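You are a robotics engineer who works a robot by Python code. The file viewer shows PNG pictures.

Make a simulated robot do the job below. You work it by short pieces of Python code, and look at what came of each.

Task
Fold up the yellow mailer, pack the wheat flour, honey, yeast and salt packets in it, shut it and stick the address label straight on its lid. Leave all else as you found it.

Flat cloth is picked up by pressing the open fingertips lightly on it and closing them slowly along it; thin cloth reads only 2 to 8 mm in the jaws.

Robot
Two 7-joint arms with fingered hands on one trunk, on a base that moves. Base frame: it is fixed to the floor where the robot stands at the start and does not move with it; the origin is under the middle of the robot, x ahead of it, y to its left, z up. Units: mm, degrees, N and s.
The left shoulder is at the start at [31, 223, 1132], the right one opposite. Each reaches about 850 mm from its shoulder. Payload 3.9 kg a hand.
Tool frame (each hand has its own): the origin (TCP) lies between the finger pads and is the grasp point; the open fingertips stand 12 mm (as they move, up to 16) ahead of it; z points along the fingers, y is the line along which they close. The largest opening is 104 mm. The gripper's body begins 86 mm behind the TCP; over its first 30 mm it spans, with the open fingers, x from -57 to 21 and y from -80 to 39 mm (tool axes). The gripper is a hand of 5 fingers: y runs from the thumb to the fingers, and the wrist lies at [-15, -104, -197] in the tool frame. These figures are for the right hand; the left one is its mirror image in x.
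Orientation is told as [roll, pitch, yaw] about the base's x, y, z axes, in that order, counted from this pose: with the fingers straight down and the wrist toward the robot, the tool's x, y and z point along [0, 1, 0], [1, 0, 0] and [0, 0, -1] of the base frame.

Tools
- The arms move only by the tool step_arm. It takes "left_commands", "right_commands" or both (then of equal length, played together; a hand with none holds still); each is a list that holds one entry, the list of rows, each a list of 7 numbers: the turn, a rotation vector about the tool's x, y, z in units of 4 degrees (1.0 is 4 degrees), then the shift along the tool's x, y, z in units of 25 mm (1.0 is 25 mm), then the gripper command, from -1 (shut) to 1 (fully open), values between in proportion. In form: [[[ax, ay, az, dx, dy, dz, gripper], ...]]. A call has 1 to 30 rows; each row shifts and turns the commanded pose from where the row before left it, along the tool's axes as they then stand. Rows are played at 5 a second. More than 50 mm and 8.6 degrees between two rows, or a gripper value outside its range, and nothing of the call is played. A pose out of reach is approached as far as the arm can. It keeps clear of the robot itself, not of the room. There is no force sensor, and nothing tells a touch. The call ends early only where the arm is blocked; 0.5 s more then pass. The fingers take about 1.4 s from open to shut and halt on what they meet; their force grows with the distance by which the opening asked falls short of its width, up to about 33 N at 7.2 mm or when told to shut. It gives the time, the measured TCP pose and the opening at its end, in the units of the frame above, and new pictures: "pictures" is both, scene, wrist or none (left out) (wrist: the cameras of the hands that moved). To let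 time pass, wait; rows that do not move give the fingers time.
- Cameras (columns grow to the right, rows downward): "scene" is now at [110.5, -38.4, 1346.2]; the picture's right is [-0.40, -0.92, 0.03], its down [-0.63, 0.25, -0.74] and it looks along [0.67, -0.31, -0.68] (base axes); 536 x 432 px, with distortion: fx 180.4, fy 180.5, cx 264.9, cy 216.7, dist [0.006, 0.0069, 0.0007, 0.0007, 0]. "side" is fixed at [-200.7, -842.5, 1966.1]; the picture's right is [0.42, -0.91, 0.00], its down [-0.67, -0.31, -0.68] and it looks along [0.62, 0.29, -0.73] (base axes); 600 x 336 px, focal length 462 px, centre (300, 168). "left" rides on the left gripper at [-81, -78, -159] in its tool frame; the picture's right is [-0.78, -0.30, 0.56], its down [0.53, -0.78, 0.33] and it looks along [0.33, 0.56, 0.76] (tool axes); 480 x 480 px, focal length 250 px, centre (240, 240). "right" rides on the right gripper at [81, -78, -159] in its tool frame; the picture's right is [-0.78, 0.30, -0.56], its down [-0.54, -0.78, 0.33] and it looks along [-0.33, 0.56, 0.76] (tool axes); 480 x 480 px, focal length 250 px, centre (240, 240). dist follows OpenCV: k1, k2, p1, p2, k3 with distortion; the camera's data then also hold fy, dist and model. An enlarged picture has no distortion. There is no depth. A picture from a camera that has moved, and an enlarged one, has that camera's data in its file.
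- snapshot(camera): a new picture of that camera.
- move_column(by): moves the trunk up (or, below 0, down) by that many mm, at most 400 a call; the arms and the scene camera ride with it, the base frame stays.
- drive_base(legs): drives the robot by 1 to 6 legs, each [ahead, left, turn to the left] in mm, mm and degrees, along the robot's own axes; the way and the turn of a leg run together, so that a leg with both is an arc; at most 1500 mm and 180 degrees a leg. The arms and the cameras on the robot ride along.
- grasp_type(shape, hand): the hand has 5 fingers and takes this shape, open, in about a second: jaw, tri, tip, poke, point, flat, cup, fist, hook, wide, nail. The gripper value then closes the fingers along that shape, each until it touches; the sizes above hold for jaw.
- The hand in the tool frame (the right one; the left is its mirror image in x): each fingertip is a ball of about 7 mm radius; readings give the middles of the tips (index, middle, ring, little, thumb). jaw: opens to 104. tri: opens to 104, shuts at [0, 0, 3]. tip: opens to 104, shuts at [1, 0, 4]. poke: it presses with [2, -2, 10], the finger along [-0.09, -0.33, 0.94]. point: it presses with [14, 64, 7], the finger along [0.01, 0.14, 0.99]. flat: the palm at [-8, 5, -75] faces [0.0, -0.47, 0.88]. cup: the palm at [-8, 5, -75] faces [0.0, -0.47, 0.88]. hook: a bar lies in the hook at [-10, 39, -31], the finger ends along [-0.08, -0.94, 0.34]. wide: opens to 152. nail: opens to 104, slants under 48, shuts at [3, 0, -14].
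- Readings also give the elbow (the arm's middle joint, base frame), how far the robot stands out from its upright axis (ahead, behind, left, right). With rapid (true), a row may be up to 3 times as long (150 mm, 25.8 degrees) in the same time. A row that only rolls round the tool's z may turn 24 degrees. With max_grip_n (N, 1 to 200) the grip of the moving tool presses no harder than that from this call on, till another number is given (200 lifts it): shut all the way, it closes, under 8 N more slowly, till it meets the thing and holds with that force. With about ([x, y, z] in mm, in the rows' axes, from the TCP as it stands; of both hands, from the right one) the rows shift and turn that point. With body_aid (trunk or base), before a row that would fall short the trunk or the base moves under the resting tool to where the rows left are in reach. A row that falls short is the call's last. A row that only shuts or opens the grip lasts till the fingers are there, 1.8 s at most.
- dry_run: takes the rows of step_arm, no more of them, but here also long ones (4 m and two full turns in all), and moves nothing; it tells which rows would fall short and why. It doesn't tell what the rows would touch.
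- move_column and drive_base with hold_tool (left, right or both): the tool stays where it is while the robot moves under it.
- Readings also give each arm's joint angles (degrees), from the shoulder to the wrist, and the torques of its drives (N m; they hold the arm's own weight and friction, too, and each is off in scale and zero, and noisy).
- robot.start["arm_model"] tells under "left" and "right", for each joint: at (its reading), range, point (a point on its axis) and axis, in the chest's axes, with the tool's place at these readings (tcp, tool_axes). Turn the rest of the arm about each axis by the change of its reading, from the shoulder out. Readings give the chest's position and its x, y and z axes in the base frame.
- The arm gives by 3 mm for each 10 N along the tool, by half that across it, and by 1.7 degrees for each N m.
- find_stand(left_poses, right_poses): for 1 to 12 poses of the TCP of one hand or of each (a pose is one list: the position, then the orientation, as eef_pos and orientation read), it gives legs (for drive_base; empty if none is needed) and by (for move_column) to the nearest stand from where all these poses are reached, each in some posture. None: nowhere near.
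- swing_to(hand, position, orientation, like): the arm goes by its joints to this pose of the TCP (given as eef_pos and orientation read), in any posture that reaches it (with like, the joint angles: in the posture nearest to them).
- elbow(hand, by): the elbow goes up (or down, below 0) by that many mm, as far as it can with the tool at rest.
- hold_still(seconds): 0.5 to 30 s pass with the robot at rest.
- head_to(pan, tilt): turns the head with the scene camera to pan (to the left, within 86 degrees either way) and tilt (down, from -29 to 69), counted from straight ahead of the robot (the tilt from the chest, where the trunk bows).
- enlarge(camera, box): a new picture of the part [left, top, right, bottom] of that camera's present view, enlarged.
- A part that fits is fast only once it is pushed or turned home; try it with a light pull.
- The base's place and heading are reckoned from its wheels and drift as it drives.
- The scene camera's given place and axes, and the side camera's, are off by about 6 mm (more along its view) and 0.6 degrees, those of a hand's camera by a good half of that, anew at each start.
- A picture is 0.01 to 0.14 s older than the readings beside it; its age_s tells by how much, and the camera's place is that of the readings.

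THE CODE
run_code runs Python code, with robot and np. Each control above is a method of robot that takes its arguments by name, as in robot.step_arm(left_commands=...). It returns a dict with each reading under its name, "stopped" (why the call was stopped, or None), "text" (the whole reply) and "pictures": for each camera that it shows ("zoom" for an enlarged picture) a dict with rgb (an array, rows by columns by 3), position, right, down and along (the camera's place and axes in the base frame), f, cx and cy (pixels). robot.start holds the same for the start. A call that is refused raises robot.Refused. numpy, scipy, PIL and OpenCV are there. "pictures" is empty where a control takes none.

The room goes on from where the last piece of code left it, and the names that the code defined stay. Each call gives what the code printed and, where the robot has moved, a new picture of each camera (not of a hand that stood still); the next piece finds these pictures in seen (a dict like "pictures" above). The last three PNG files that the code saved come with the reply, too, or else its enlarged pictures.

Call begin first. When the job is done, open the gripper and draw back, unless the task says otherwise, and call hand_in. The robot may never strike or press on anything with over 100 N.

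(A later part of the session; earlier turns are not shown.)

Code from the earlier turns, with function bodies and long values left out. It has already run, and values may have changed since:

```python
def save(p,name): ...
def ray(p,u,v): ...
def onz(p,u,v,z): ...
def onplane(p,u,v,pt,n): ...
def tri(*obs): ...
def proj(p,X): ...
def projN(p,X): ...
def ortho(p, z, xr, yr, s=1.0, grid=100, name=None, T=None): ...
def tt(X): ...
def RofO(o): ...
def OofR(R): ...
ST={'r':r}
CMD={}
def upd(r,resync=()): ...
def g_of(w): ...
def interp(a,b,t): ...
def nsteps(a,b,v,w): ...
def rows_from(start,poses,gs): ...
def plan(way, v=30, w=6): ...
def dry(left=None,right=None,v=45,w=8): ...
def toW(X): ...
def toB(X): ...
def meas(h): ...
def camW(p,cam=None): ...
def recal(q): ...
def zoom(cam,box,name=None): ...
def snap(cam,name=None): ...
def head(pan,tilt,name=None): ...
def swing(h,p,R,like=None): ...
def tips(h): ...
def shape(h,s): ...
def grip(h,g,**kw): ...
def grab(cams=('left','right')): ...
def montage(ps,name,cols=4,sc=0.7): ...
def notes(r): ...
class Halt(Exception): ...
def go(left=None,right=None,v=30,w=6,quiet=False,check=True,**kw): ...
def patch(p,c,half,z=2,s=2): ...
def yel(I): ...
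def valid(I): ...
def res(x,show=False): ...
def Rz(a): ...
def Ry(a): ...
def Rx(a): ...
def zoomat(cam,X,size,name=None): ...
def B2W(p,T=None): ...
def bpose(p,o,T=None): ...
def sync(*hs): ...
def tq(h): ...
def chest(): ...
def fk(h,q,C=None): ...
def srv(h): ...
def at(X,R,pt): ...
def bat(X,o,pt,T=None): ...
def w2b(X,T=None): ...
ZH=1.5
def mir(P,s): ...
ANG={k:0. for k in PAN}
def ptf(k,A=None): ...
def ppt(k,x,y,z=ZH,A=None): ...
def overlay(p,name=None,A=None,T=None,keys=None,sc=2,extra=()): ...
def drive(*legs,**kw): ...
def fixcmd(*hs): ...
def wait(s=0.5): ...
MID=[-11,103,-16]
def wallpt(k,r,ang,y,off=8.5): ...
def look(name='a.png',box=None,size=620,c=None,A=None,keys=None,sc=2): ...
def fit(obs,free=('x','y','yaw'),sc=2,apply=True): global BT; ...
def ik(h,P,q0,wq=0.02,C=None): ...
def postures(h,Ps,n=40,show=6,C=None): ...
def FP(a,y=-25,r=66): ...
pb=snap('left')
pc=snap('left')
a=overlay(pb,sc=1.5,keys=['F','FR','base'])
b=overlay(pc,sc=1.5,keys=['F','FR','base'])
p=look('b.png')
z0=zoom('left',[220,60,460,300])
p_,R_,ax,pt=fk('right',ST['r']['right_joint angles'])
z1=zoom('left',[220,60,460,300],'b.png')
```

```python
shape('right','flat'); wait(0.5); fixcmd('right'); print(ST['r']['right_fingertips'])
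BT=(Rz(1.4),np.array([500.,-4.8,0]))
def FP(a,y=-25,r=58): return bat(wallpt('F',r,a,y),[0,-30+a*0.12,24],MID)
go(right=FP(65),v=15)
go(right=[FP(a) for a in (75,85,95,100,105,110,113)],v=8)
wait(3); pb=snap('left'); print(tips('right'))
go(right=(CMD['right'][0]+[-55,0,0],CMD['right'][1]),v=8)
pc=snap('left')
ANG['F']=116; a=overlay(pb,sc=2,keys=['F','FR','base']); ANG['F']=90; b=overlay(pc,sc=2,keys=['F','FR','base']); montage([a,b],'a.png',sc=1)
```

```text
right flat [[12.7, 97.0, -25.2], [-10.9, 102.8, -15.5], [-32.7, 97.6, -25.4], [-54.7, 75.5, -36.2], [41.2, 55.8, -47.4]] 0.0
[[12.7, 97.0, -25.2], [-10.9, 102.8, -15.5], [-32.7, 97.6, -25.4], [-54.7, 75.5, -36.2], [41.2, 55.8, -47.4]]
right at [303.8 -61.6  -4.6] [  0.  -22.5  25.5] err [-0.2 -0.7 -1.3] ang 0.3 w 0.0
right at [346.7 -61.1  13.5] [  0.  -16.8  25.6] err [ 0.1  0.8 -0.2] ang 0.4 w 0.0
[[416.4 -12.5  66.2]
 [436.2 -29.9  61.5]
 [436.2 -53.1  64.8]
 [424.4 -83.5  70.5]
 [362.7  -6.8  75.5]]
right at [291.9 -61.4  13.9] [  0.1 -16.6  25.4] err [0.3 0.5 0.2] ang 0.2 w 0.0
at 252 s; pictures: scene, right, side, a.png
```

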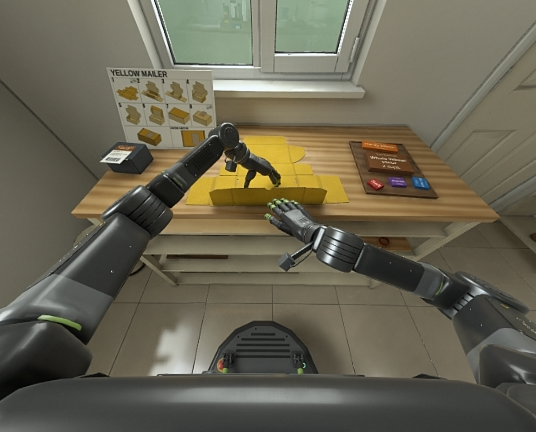

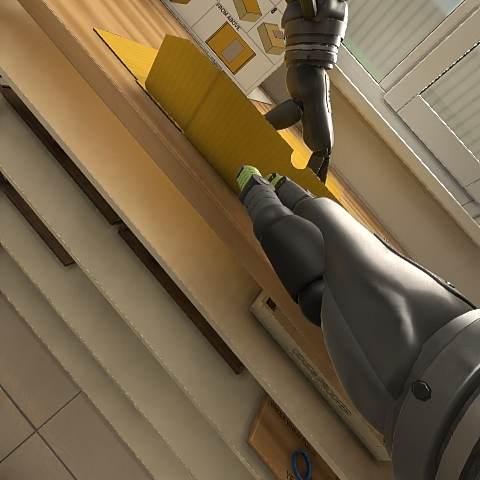

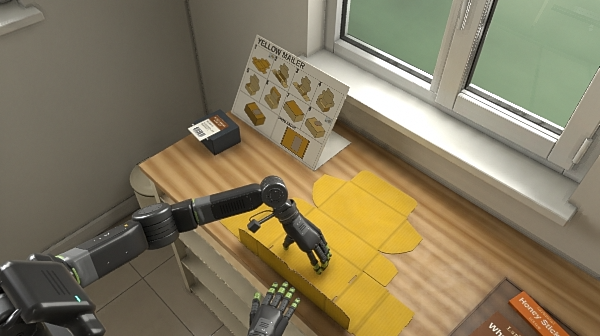

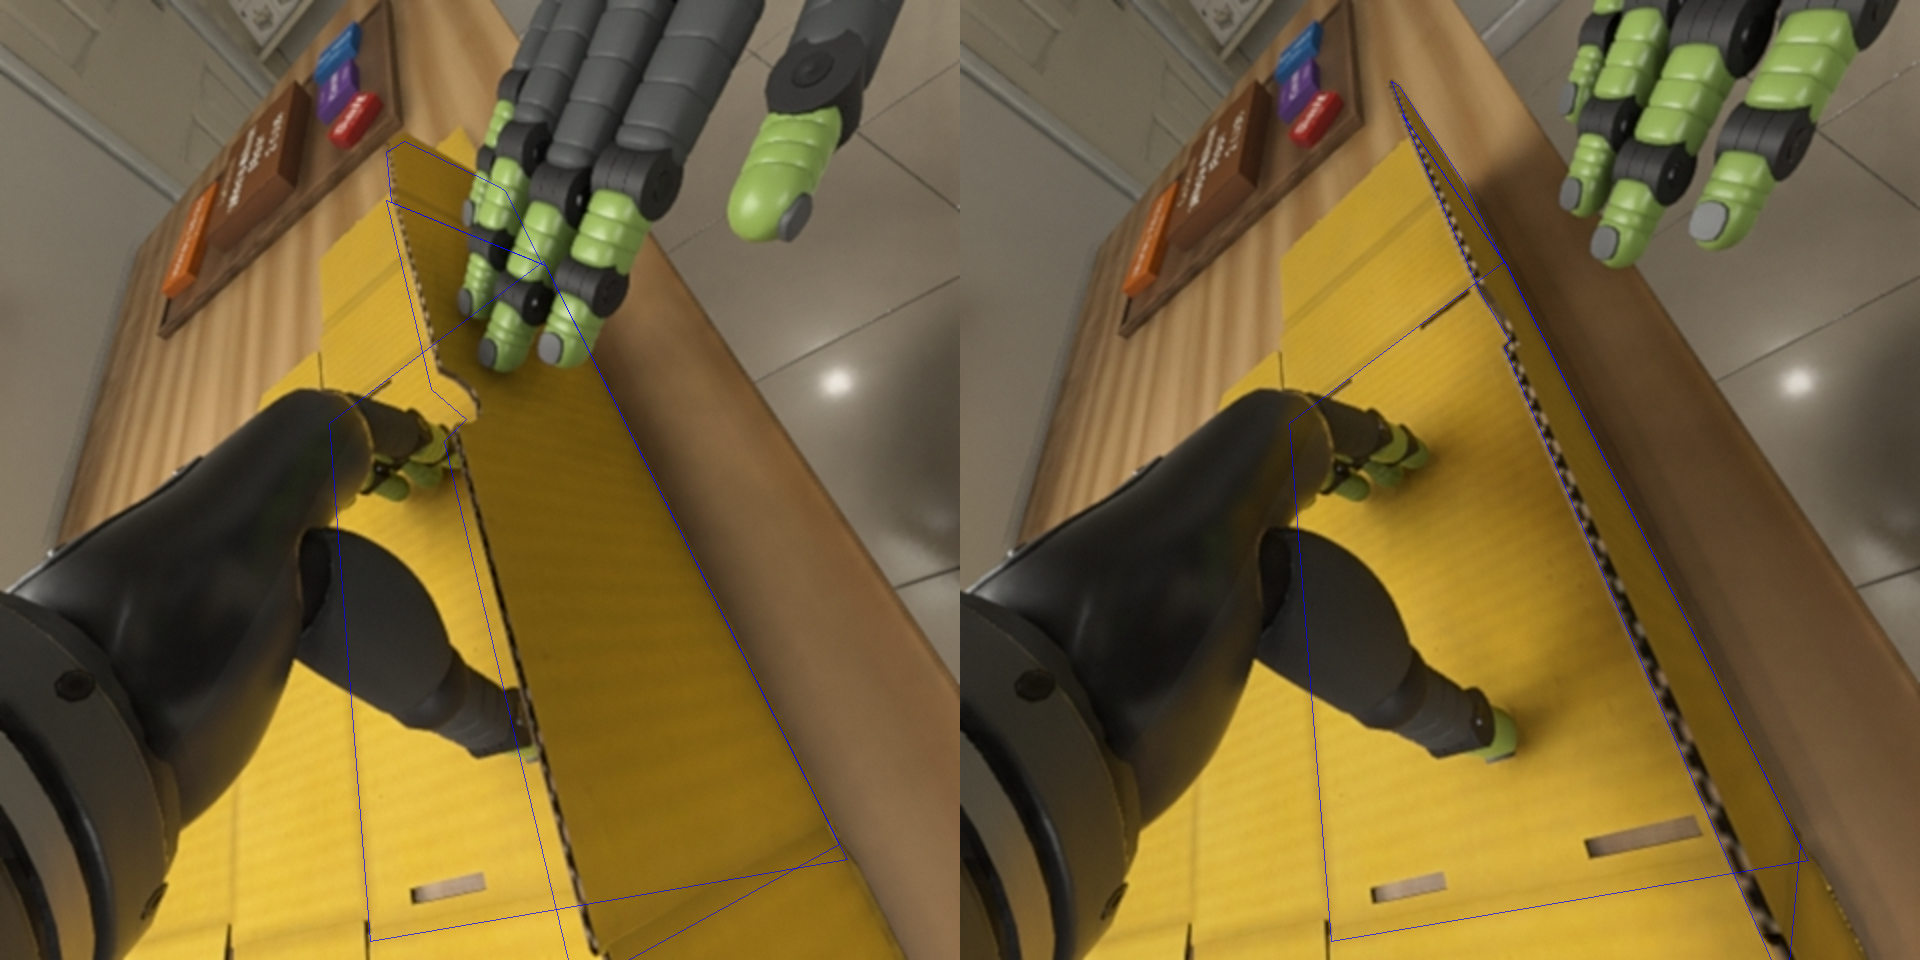

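```python
ANG['F']=89
go(right=bat([-140,-120,110],[0,-22,30],MID))
shape('right','point'); wait(0.5); print(ST['r']['right_fingertips'])
def PT(h): return [14,63,1] if h=='right' else [-14,63,1]
def earpt(k,a,r=55,hz=45,off=8.5):
    A=dict(ANG); A[k]=a; s=1 if k[1]=='L' else -1; f=-1 if k[0]=='F' else 1
    return ppt(k,f*(79+hz),s*(120+r),ZH-off,A)
def EP(a): return bat(earpt('FR',a),[0,-22,20+max(a,0)*0.6],PT('right'))
d=dry(right=[EP(a) for a in range(-25,120,10)]); assert d['text'].startswith('every')
go(right=EP(-25))
go(right=[EP(a) for a in range(-15,106,10)]+[EP(112)],v=8)
wait(1); pb=snap('left'); pb2=snap('right')
go(right=[EP(a) for a in (100,85,70)],v=8)
pc=snap('left'); pc2=snap('right')
ks=['F','FR','base']
ANG['FR']=112; a=overlay(pb,sc=1.5,keys=ks); a2=overlay(pb2,sc=1.5,keys=ks); ANG['FR']=90; b=overlay(pc,sc=1.5,keys=ks); b2=overlay(pc2,sc=1.5,keys=ks); montage([a,b,a2,b2],'a.png',sc=1,cols=2)
```

```text
right at [ 280.6 -165.6   56.6] [ -0.3 -21.9  31.5] err [-0.3 -0.2  0. ] ang 0.3 w 0.0
right point [[14.2, 64.7, -0.8], [-8.8, -7.6, -55.0], [-25.0, -9.3, -59.2], [-38.4, -11.9, -60.2], [18.3, 32.9, -27.2]] 96.3
[[13.8, 62.6, -0.6], [-9.4, -7.2, -57.0], [-25.4, -9.5, -61.2], [-36.9, -10.0, -66.8], [17.8, 31.0, -26.3]]
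every row is in reach
right fingertips at the last pose, as now bent (base frame): [[374.0, -688.0, 899.0], [369.0, -777.0, 925.0], [381.0, -786.0, 929.0], [392.0, -792.0, 933.0], [357.0, -724.0, 912.0]]
right at [ 346.3 -210.4   23.6] [  0.1 -21.9  21.6] err [ 2.5 -2.2  0.3] ang 0.3 w 0.0
right at [ 489.9 -171.6   25.4] [  0.3 -22.1  88.6] err [0.3 0.2 0.6] ang 0.3 w 96.0
right at [ 458.1 -211.4   25.2] [  0.2 -21.9  63.4] err [-0.6 -0.2  0.5] ang 0.2 w 0.2
at 269 s; pictures: scene, right, side, a.png
```

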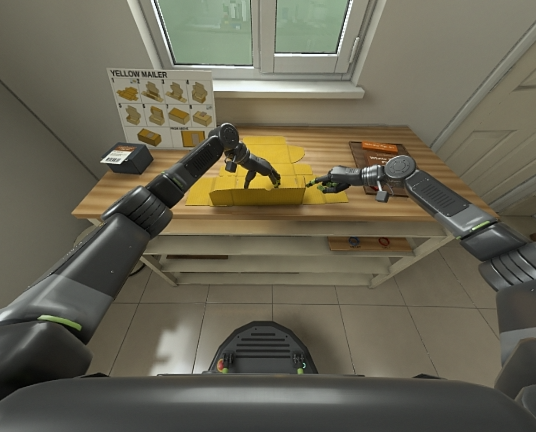

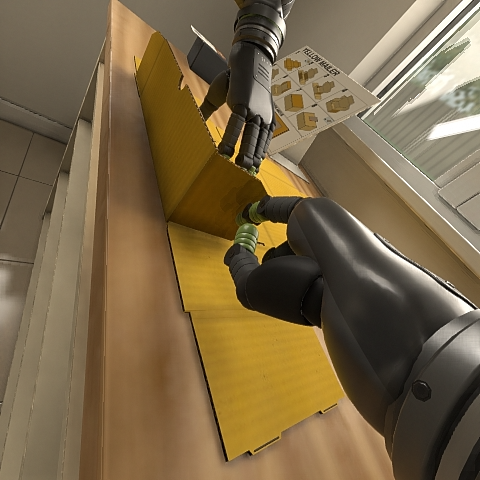

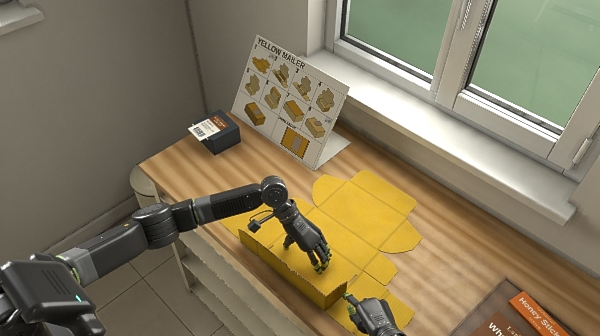

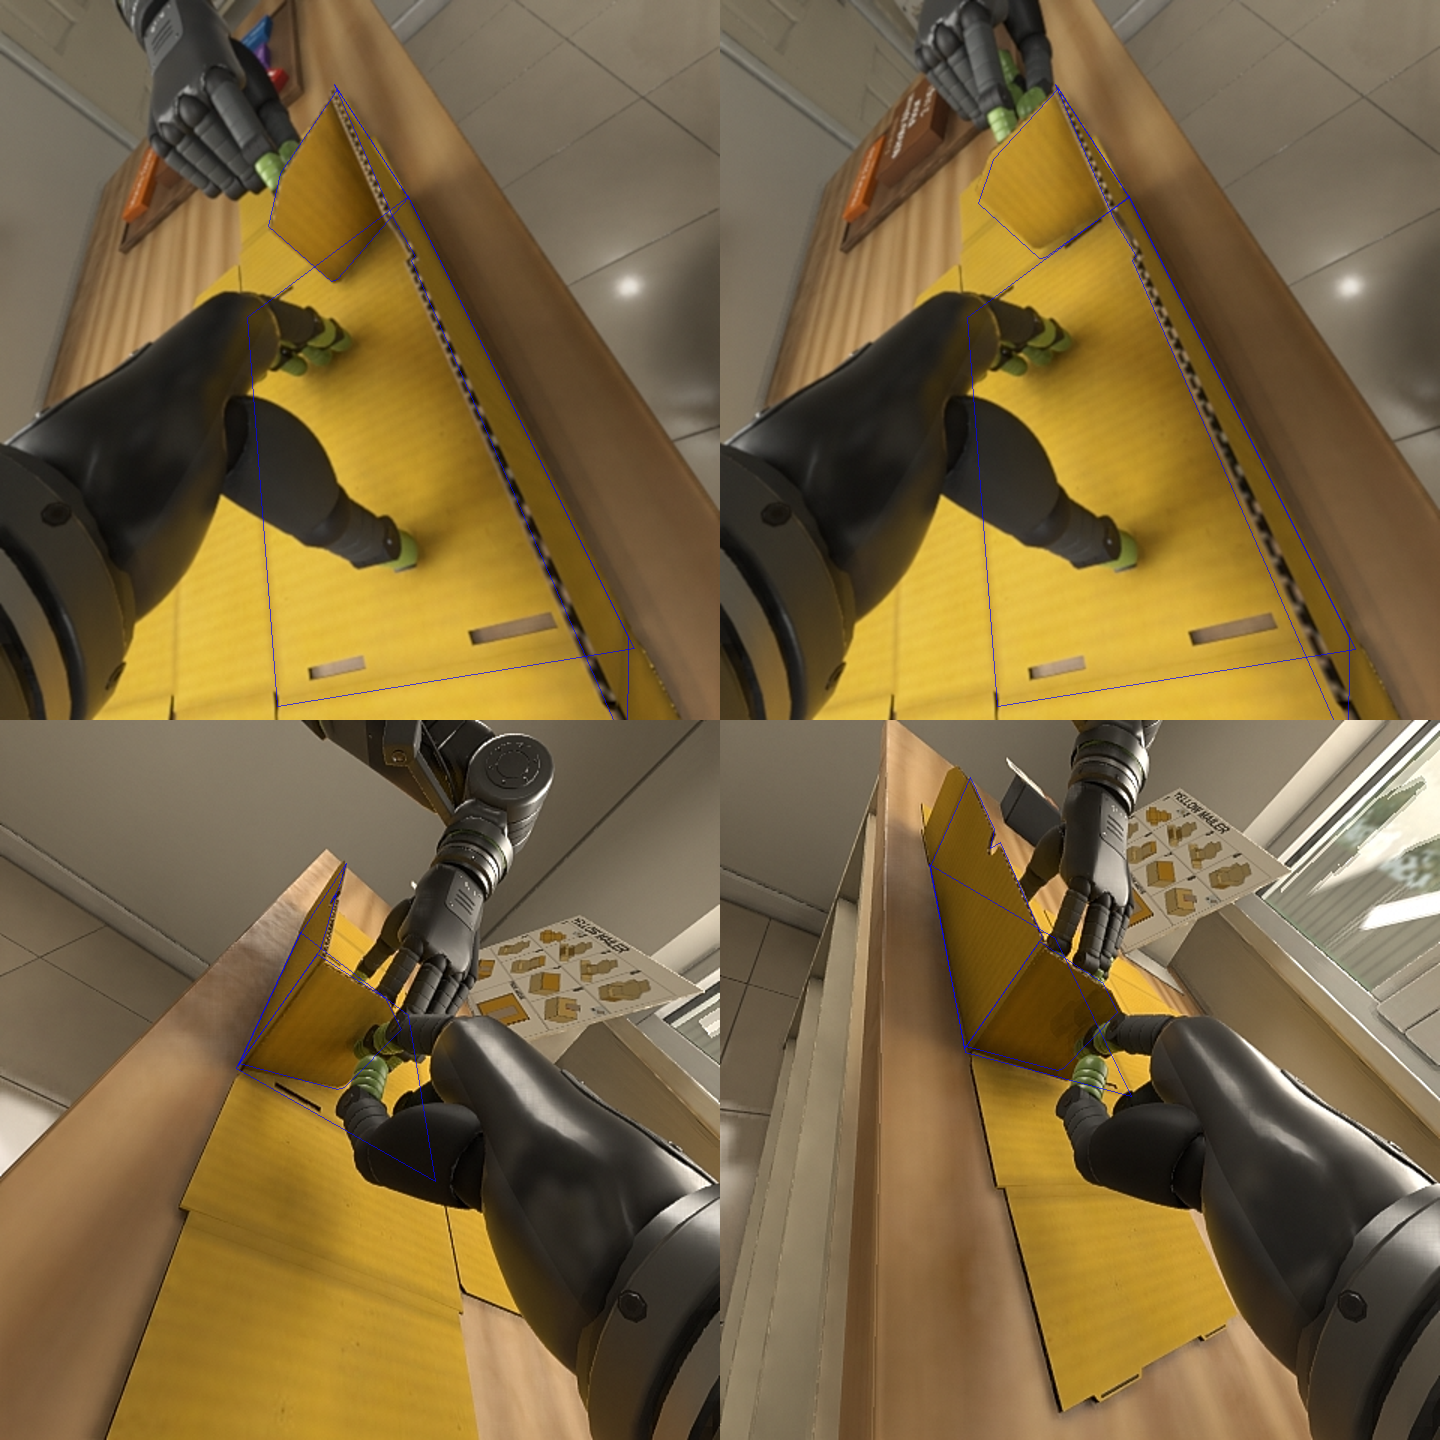

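```python
go(right=[EP(a) for a in (85,100,110,120)],v=8); wait(1)
go(right=[EP(a) for a in (105,90,70)],v=10)
pc=snap('left'); ANG['FR']=90; overlay(pc,'a.png',keys=ks)
go(right=bpose([-20,-260,150],[0,-10,60]))
shape('right','jaw')
go(left=[bpose([-5,20,130],[0,0,-85]),bpose([-40,250,170],[0,-10,-50])])
shape('left','point')
p=look('b.png')
```

```text
right at [ 492.6 -162.9   25.1] [  0.1 -22.1  93.5] err [0.6 0.3 0.4] ang 0.2 w 96.2
right at [ 457.  -208.9   25.1] [ -0.1 -21.8  63.3] err [-1.8  2.2  0.4] ang 0.3 w 96.1
right at [ 485.4 -266.9  148.9] [ 0.  -9.9 61.5] err [-0.9 -1.7 -1.1] ang 0.1 w 96.1
right jaw [[6.0, 57.8, 3.5], [-11.1, 54.2, 4.8], [-28.5, 55.1, 2.3], [-42.4, 46.6, -14.5], [1.2, -53.4, 4.5]] 95.6
left at [454.4 244.  169.9] [  0.1 -10.  -48.5] err [ 0.5 -0.2 -0.1] ang 0.2 w 93.7
left point [[-14.5, 66.8, -2.7], [8.5, -7.9, -52.2], [24.8, -9.7, -57.8], [37.4, -10.6, -61.6], [-18.2, 34.0, -26.4]] 0.2
at 285 s; pictures: scene, right, left, side, a.png, b.png
```

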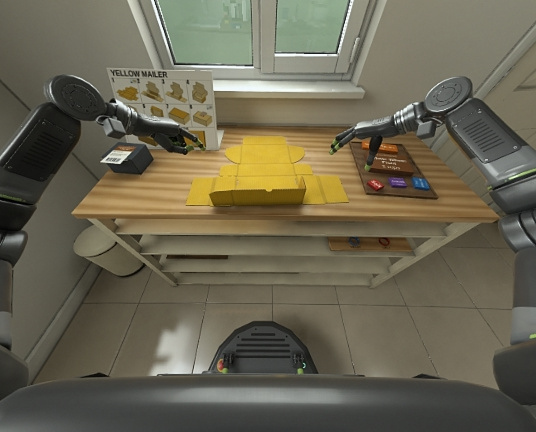

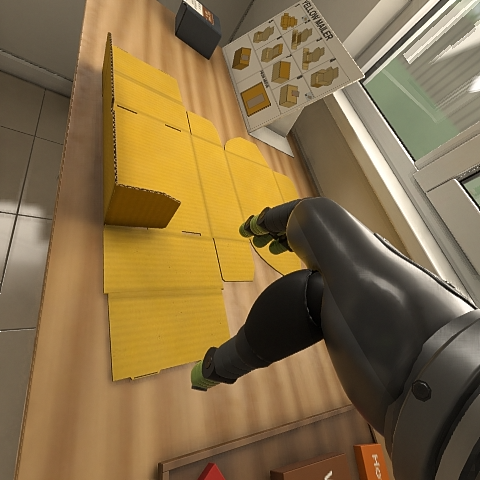

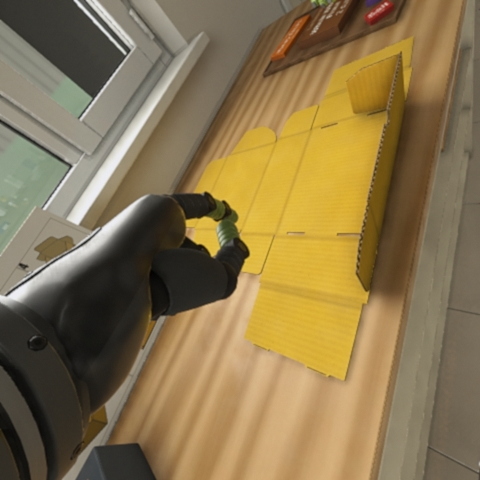

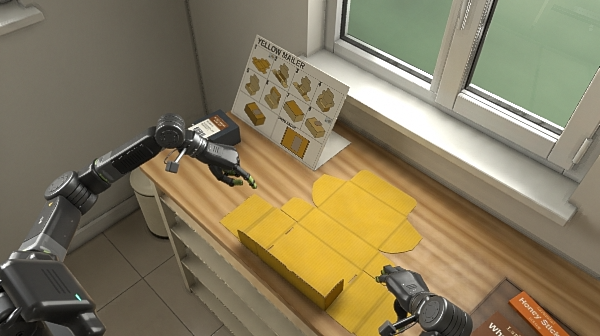

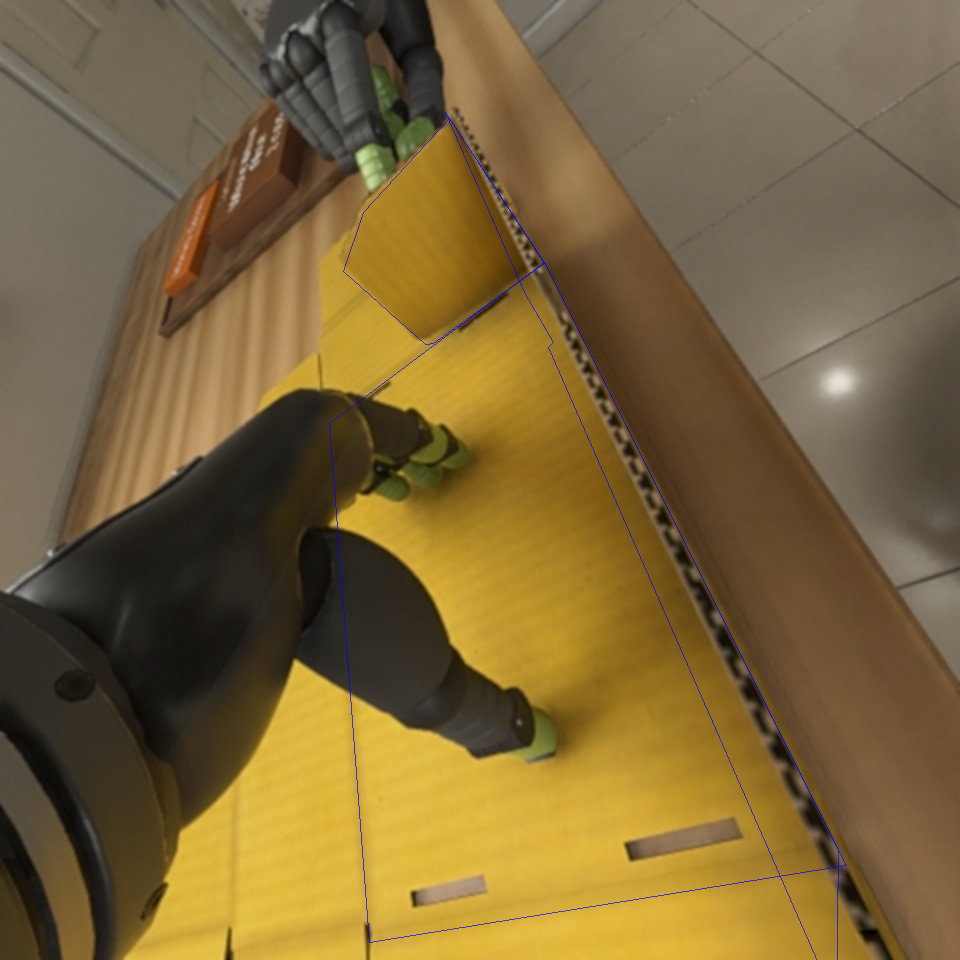

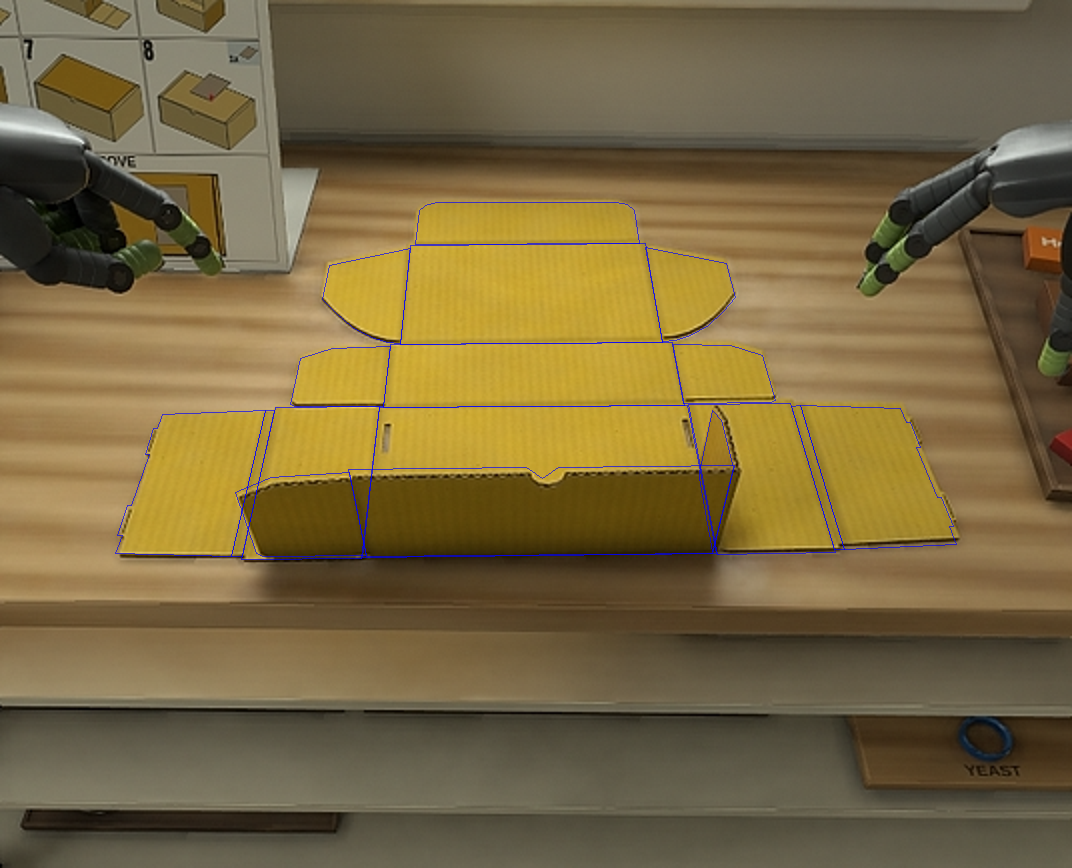

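```python
ANG['F']=86; BT=(Rz(1.6),np.array([500.,-5.2,0]))
def press(h,x,y,yaw,depth=5.5,hi=130,pitch=0):
    o=[0,pitch,yaw]
    go(**{h:bpose([x,y,hi],o)},quiet=True)
    go(**{h:bpose([x,y,18],o)},v=20,quiet=True); fixcmd(h); t=tq(h)
    go(**{h:bpose([x,y,14-depth],o)},v=5); print('dtq',tq(h)-t)
press('right',-5,-15,85,depth=5)
def EP(a): return bat(earpt('FL',a),[0,-22,-20-max(a,0)*0.6],PT('left'))
W1=[bat([-130,200,130],[0,-22,-30],PT('left'))]
d=dry(left=W1+[EP(a) for a in range(-25,125,10)]); assert d['text'].startswith('every')
go(left=W1+[EP(-25)])
go(left=[EP(a) for a in range(-15,116,10)]+[EP(120)],v=8)
wait(1)
go(left=[EP(a) for a in (105,90,70)],v=8)
pc=snap('right'); ANG['FL']=90; overlay(pc,'a.png',keys=['F','FL','base'])
```

```text
right at [495.5 -20.4  13.8] [-0.3 -0.5 86.5] err [ 0.1 -0.   4.8] ang 0.6 w 96.4
dtq [-3.8 -0.9 -2.  -0.8 -0.4 -0.3 -0.1]
every row is in reach
left fingertips at the last pose, as now bent (base frame): [[436.0, -488.0, 901.0], [483.0, -412.0, 929.0], [499.0, -414.0, 932.0], [512.0, -414.0, 936.0], [444.0, -449.0, 914.0]]
left at [332.4 191.6  21.4] [  0.1 -22.1 -18.4] err [ 1.4  2.  -0.2] ang 0.1 w 96.0
left at [480.7 152.   28.1] [  0.1 -21.9 -90.4] err [-0.5 -0.5  0.8] ang 0.1 w 96.0
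left at [445.1 198.2  25.6] [  0.1 -21.9 -60.3] err [-0.5 -0.4 -1.5] ang 0.2 w 0.0
at 306 s; pictures: scene, right, left, side, a.png
```

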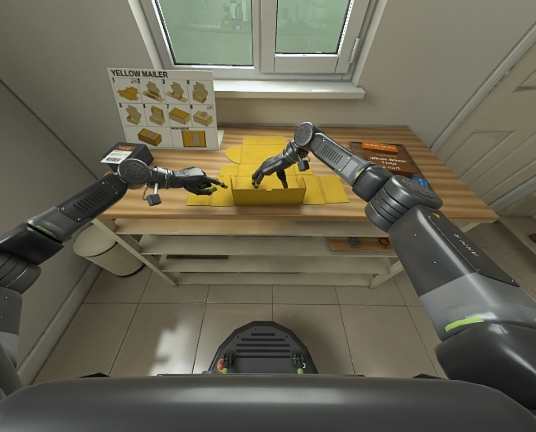

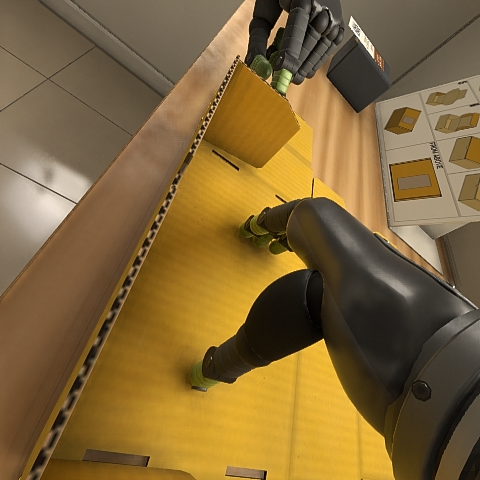

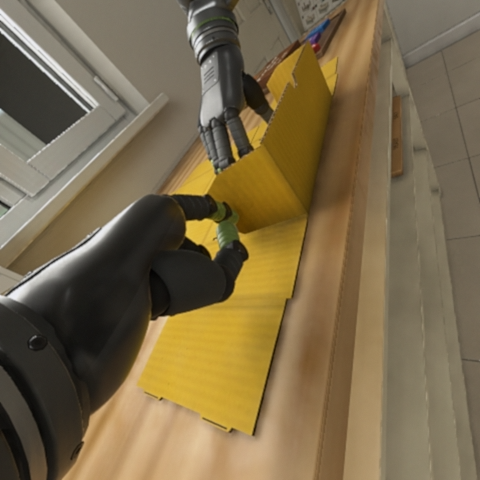

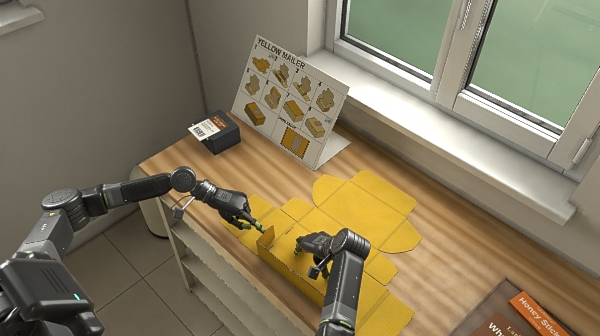

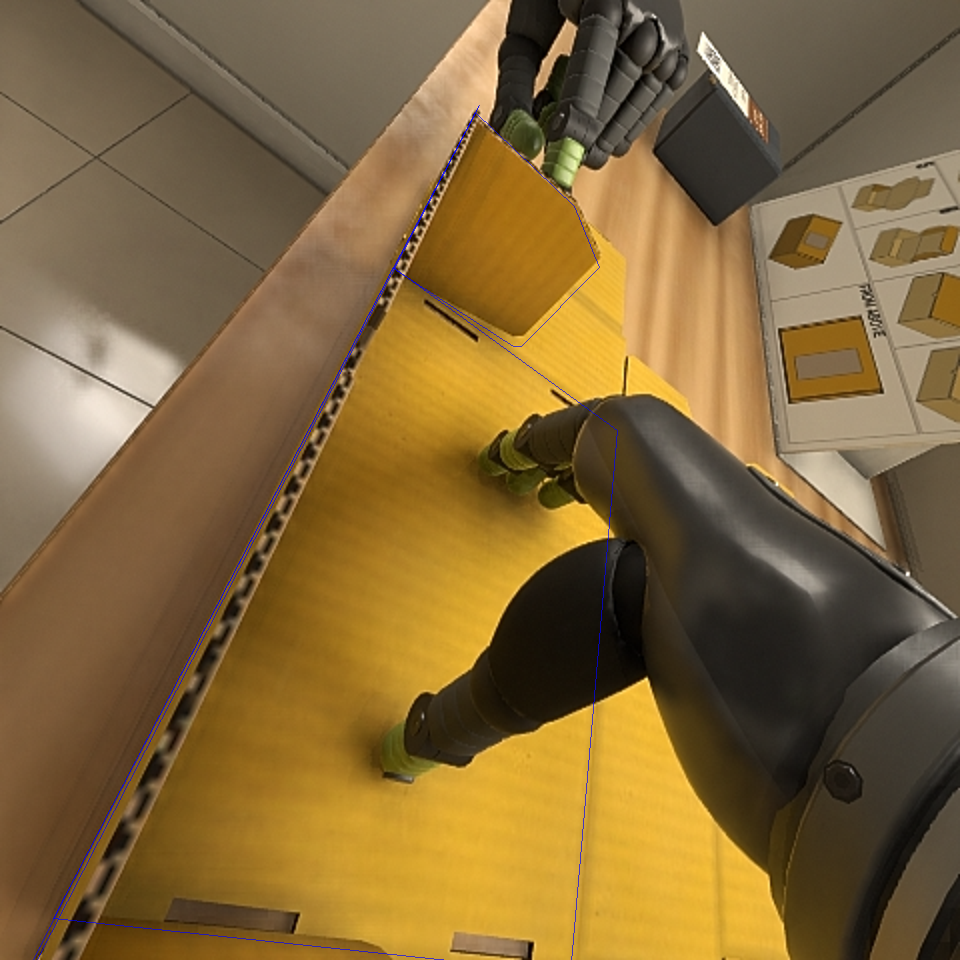

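```python
go(left=[EP(a) for a in (85,100,115,126)],v=8); wait(1)
go(left=[EP(a) for a in (110,90,70)],v=10)
pc=snap('right'); overlay(pc,'b.png',keys=['F','FL','base'])
go(left=bpose([-60,260,170],[0,-10,-50]),right=bpose([-5,-15,140],[0,0,85]))
go(right=([320,-60,440],RofO([0,0,80])))
head(0,10)
def profile(h,x=6,s=2):
    P,R=meas(h); p=zoomat('scene',P+R@[0,0,-70],300)
    T=(R@np.array([[0,0,-1.],[0,1,0],[1,0,0]]).T,P)   # ortho x=-tool z, y=tool y, z=tool x
    return ortho(p,x,(-25,200),(-130,120),s,grid=20,T=T)
ims=[]
for g in (1,0.2,-0.4,-1):
    grip('right',g); ims.append(profile('right'))
for s in ('point','poke','flat','tip'):
    shape('right',s); wait(0.5); ims.append(profile('right',x=10))
montage(ims,'a.png',cols=4,sc=1)
```

```text
left at [482.4 146.3  27.6] [ -0.  -22.2 -93.8] err [-0.2  0.3  0.4] ang 0.3 w 96.3
left at [444.9 197.4  28.3] [  0.1 -22.2 -60.2] err [-0.7 -1.2  1.2] ang 0.3 w 96.3
left at [430.4 252.6 171.7] [ -0.1 -10.1 -48.2] err [-2.4 -0.5  1.7] ang 0.2 w 96.3
right at [494.8 -21.6 139.2] [ 0.  -0.1 86.5] err [-0.6 -1.2 -0.8] ang 0.1 w 101.7
right at [318.7 -60.5 440.8] [-0.4  0.1 79.9] err [-1.3 -0.5  0.8] ang 0.4 w 101.7
right w 101.7 [[6.0, 57.8, 3.5], [-10.6, 59.7, 4.1], [-27.9, 60.2, 0.8], [-43.5, 57.7, -20.0], [-0.3, -59.4, 1.6]] 
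right w 62.2 [[6.3, 38.6, 4.0], [-10.8, 39.0, 4.5], [-26.9, 39.3, 0.2], [-40.9, 37.0, -11.6], [0.7, -38.1, 2.9]] 
right w 30.2 [[5.8, 22.8, 4.3], [-11.0, 23.4, 3.5], [-26.3, 23.3, 0.3], [-42.0, 25.5, -12.2], [0.1, -21.9, 3.3]] 
right w 0.0 [[6.0, 3.3, 3.6], [-10.7, 2.2, 2.5], [-27.3, 3.6, -0.2], [-43.4, 5.9, -12.0], [0.9, -3.0, 1.8]] 
right point [[14.5, 61.9, 1.4], [-9.1, -8.1, -56.9], [-24.5, -11.3, -57.0], [-37.0, -10.3, -61.2], [19.4, 32.9, -27.3]] 0.0
right poke [[0.9, 4.9, 4.0], [-9.1, -3.1, -42.7], [-25.1, -8.3, -50.2], [-38.9, -9.4, -55.1], [11.3, -0.5, -39.3]] 0.0
right flat [[11.2, 95.0, -23.2], [-10.7, 104.0, -16.1], [-31.5, 92.7, -19.2], [-56.1, 69.9, -30.5], [42.9, 55.1, -47.1]] 95.9
right tip [[0.1, 58.6, 1.6], [-8.9, -4.2, -45.9], [-24.3, -8.2, -48.9], [-36.9, -9.2, -55.7], [8.1, -52.3, 4.0]] 93.7
at 330 s; pictures: scene, right, left, side, b.png, a.png
```

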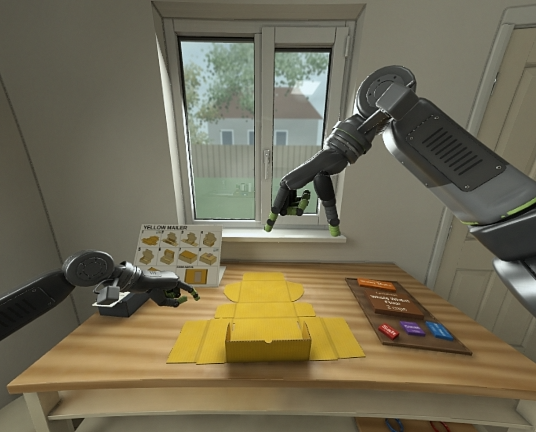

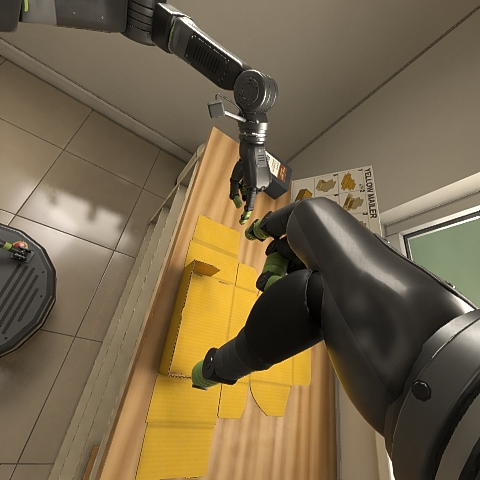

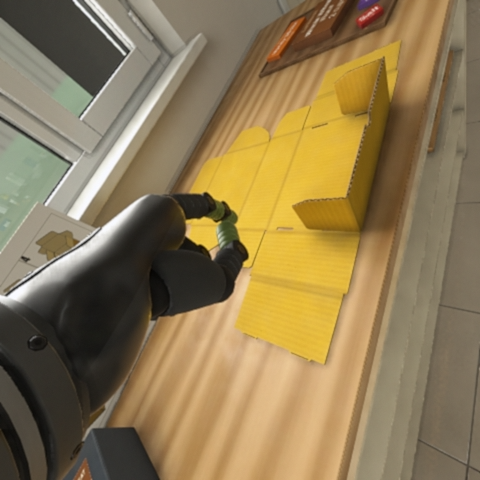

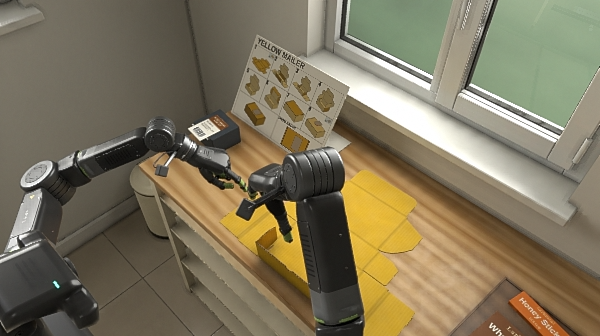

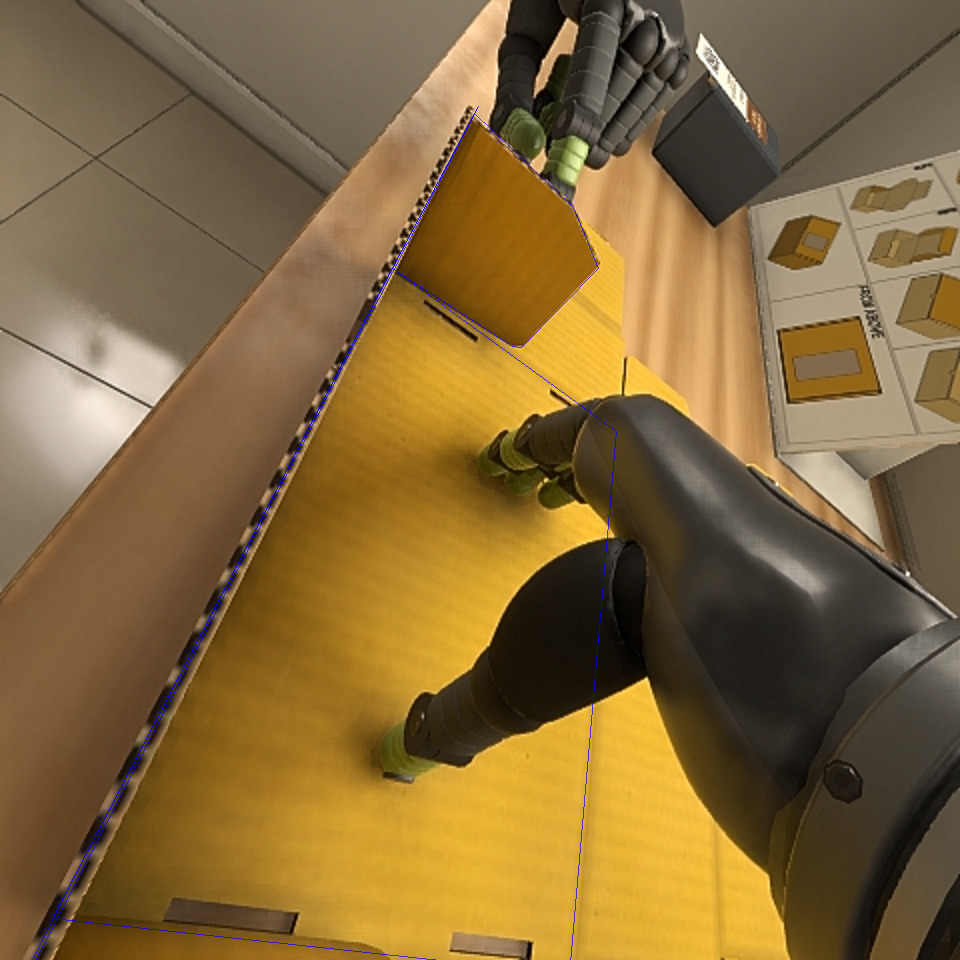

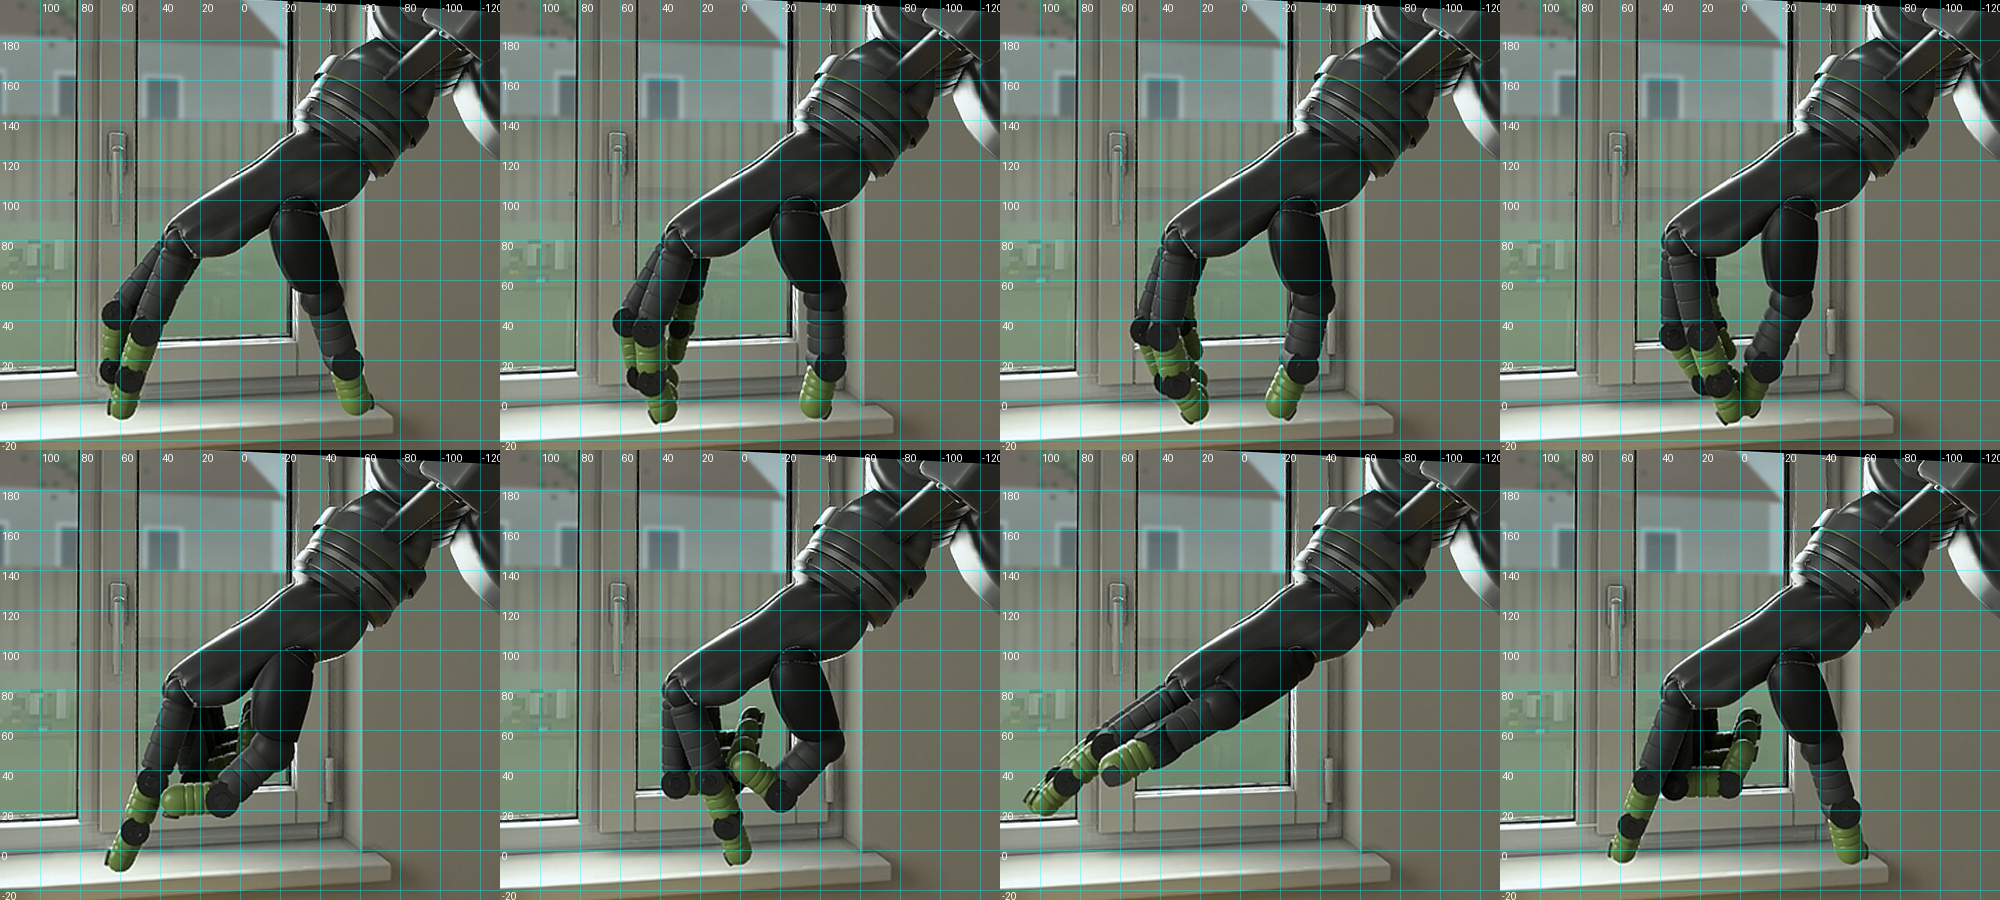

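```python
ANG['F']=85; shape('right','jaw'); head(0,48)
go(right=bpose([-105,5,170],[0,0,0]))
print(ST['r']['right_joint angles'])
go(right=bpose([-105,5,34],[0,0,0]),v=20)
print(w2b(tips('right')))
P=CMD['right']
go(right=(P[0]+[-95,0,0],RofO([0,0,0])),v=8)
go(right=[(CMD['right'][0]+[15,0,0],RofO([0,0,0])),(CMD['right'][0]+[25,0,110],RofO([0,0,0])),([380,-260,190],RofO([0,-10,45]))])
BT=(Rz(0),np.array([430.,-5,0]))
p=look('a.png')
```

```text
right jaw [[6.3, 58.5, 3.2], [-10.7, 55.8, 3.5], [-27.4, 54.7, 0.8], [-43.9, 47.2, -15.2], [-0.3, -59.1, 1.5]] 97.1
right at [395.9  -4.6 169.2] [-0.1 -0.2  1.6] err [ 0.9 -1.5 -0.8] ang 0.2 w 97.7
[109.3, 21.2, -92.1, 101.9, 67.6, -83.7, 81.1]
right at [394.2  -2.3  34.4] [-0.1 -0.2  1.7] err [-0.7  0.8  0.4] ang 0.2 w 97.7
[[ -47.2   12.2   31.4]
 [ -47.    -4.9   31. ]
 [ -45.4  -21.7   33.6]
 [ -48.9  -37.    53.1]
 [-164.8    5.4   32.7]]
right at [299.9  -2.9  34.8] [-0.1 -0.1  0.1] err [-0.   0.3  0.8] ang 0.2 w 96.3
right at [ 380.7 -258.2  190.3] [ -0.1 -10.2  45.1] err [0.7 1.8 0.3] ang 0.2 w 96.5
at 346 s; pictures: scene, right, side, a.png
```

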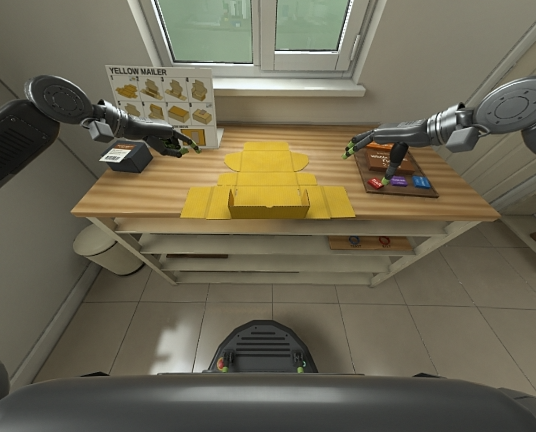

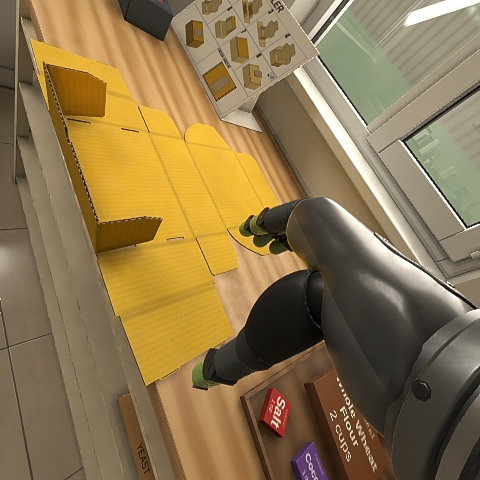

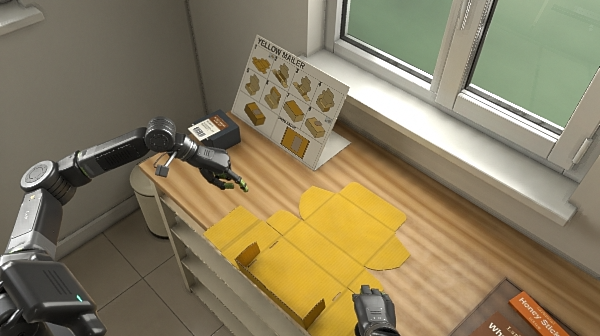

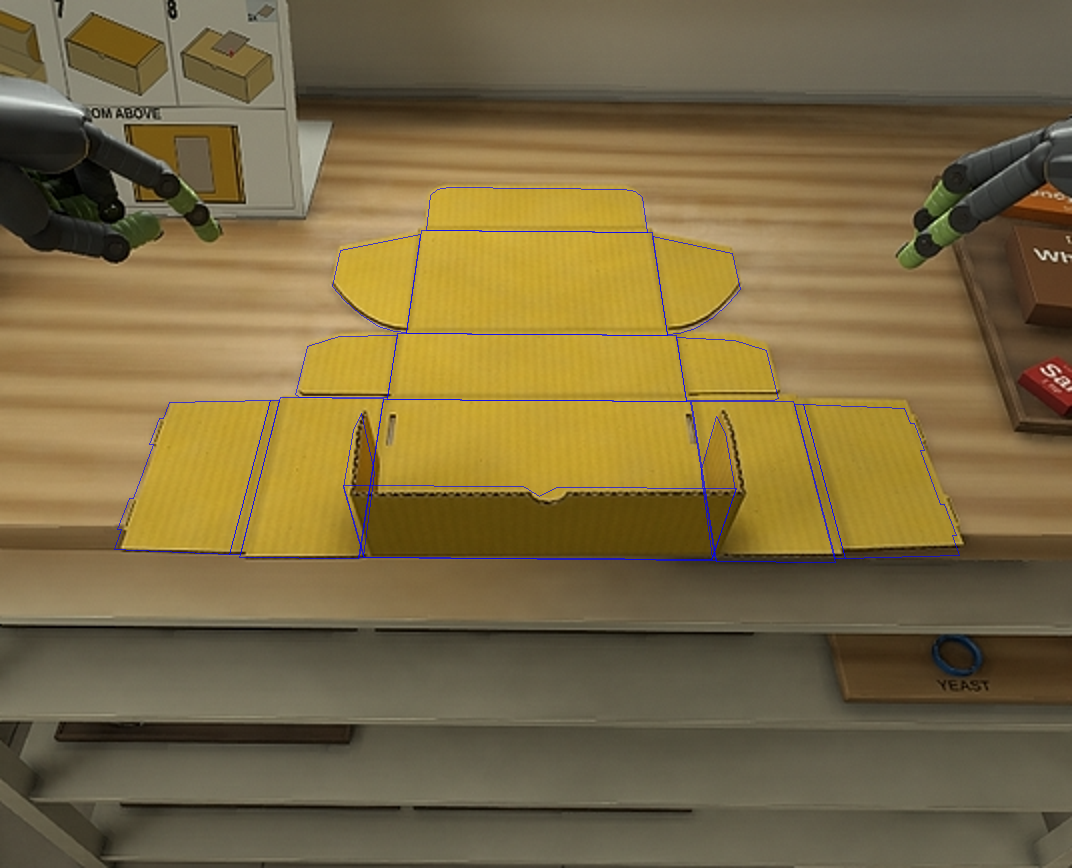

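```python
fit([(p,'IL',(-73.5,293.5),(122,549)),(p,'IR',(-73.5,-293.5),(964,545)),(p,'BR',(81,-191),(779,394)),(p,'BL',(81,191),(300,393)),(p,'F',(-162.5,120),(351,492)),(p,'F',(-162.5,-120),(745,491)),(p,'tuck',(316,107),(425,230)),(p,'tuck',(316,-107),(648,231))],('x','y','yaw','F'))
shape('left','jaw'); shape('right','flat')
def baselift(a,y=-30,r=145,off=8.5):
    return np.array([79,y,ZH])+Ry(a)@np.array([-r,0,-off])
def LP(a): return bat(baselift(a),[0,-36+a*0.15,38],MID)
W1=[bat([-130,-170,130],[0,-28,55],MID),bat([-130,-70,-22],[0,-36,42],MID),bat([-67,-30,-22],[0,-36,38],MID)]
dry(left=[bpose([125,55,140],[0,0,-75]),bpose([125,55,10],[0,0,-75])])
dry(right=W1+[LP(a) for a in range(0,56,5)])
```

```text
{'x': 434.3, 'y': -8.9, 'yaw': 0.7, 'F': 80.1} res [0.  1.2 1.9 3.4 0.1 0.1 1.6 2.3]
left jaw [[-6.0, 59.8, 2.6], [11.3, 55.5, 4.9], [26.9, 56.0, 2.1], [42.2, 44.7, -14.3], [-1.3, -55.8, 3.1]] 96.4
right flat [[11.5, 91.3, -18.6], [-10.4, 102.8, -17.2], [-32.1, 91.7, -19.6], [-53.5, 72.2, -31.0], [48.3, 50.6, -43.5]] 0.2
left hand would fall short: row 2 (row 2: the arm is stretched; short by 21.0 mm and 0.0 degrees; the last pose is in reach with the trunk moved by -150.0 mm; with body_aid the robot looks for a place from which the rows are in reach)
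left fingertips at the last pose, as now bent (base frame): [[494.0, -626.0, 858.0], [511.0, -627.0, 857.0], [527.0, -629.0, 860.0], [543.0, -628.0, 880.0], [507.0, -508.0, 859.0]]
every row is in reach
right fingertips at the last pose, as now bent (base frame): [[332.0, -586.0, 965.0], [349.0, -603.0, 969.0], [346.0, -626.0, 968.0], [330.0, -655.0, 965.0], [276.0, -570.0, 969.0]]
at 350 s; pictures: scene, right, side
```

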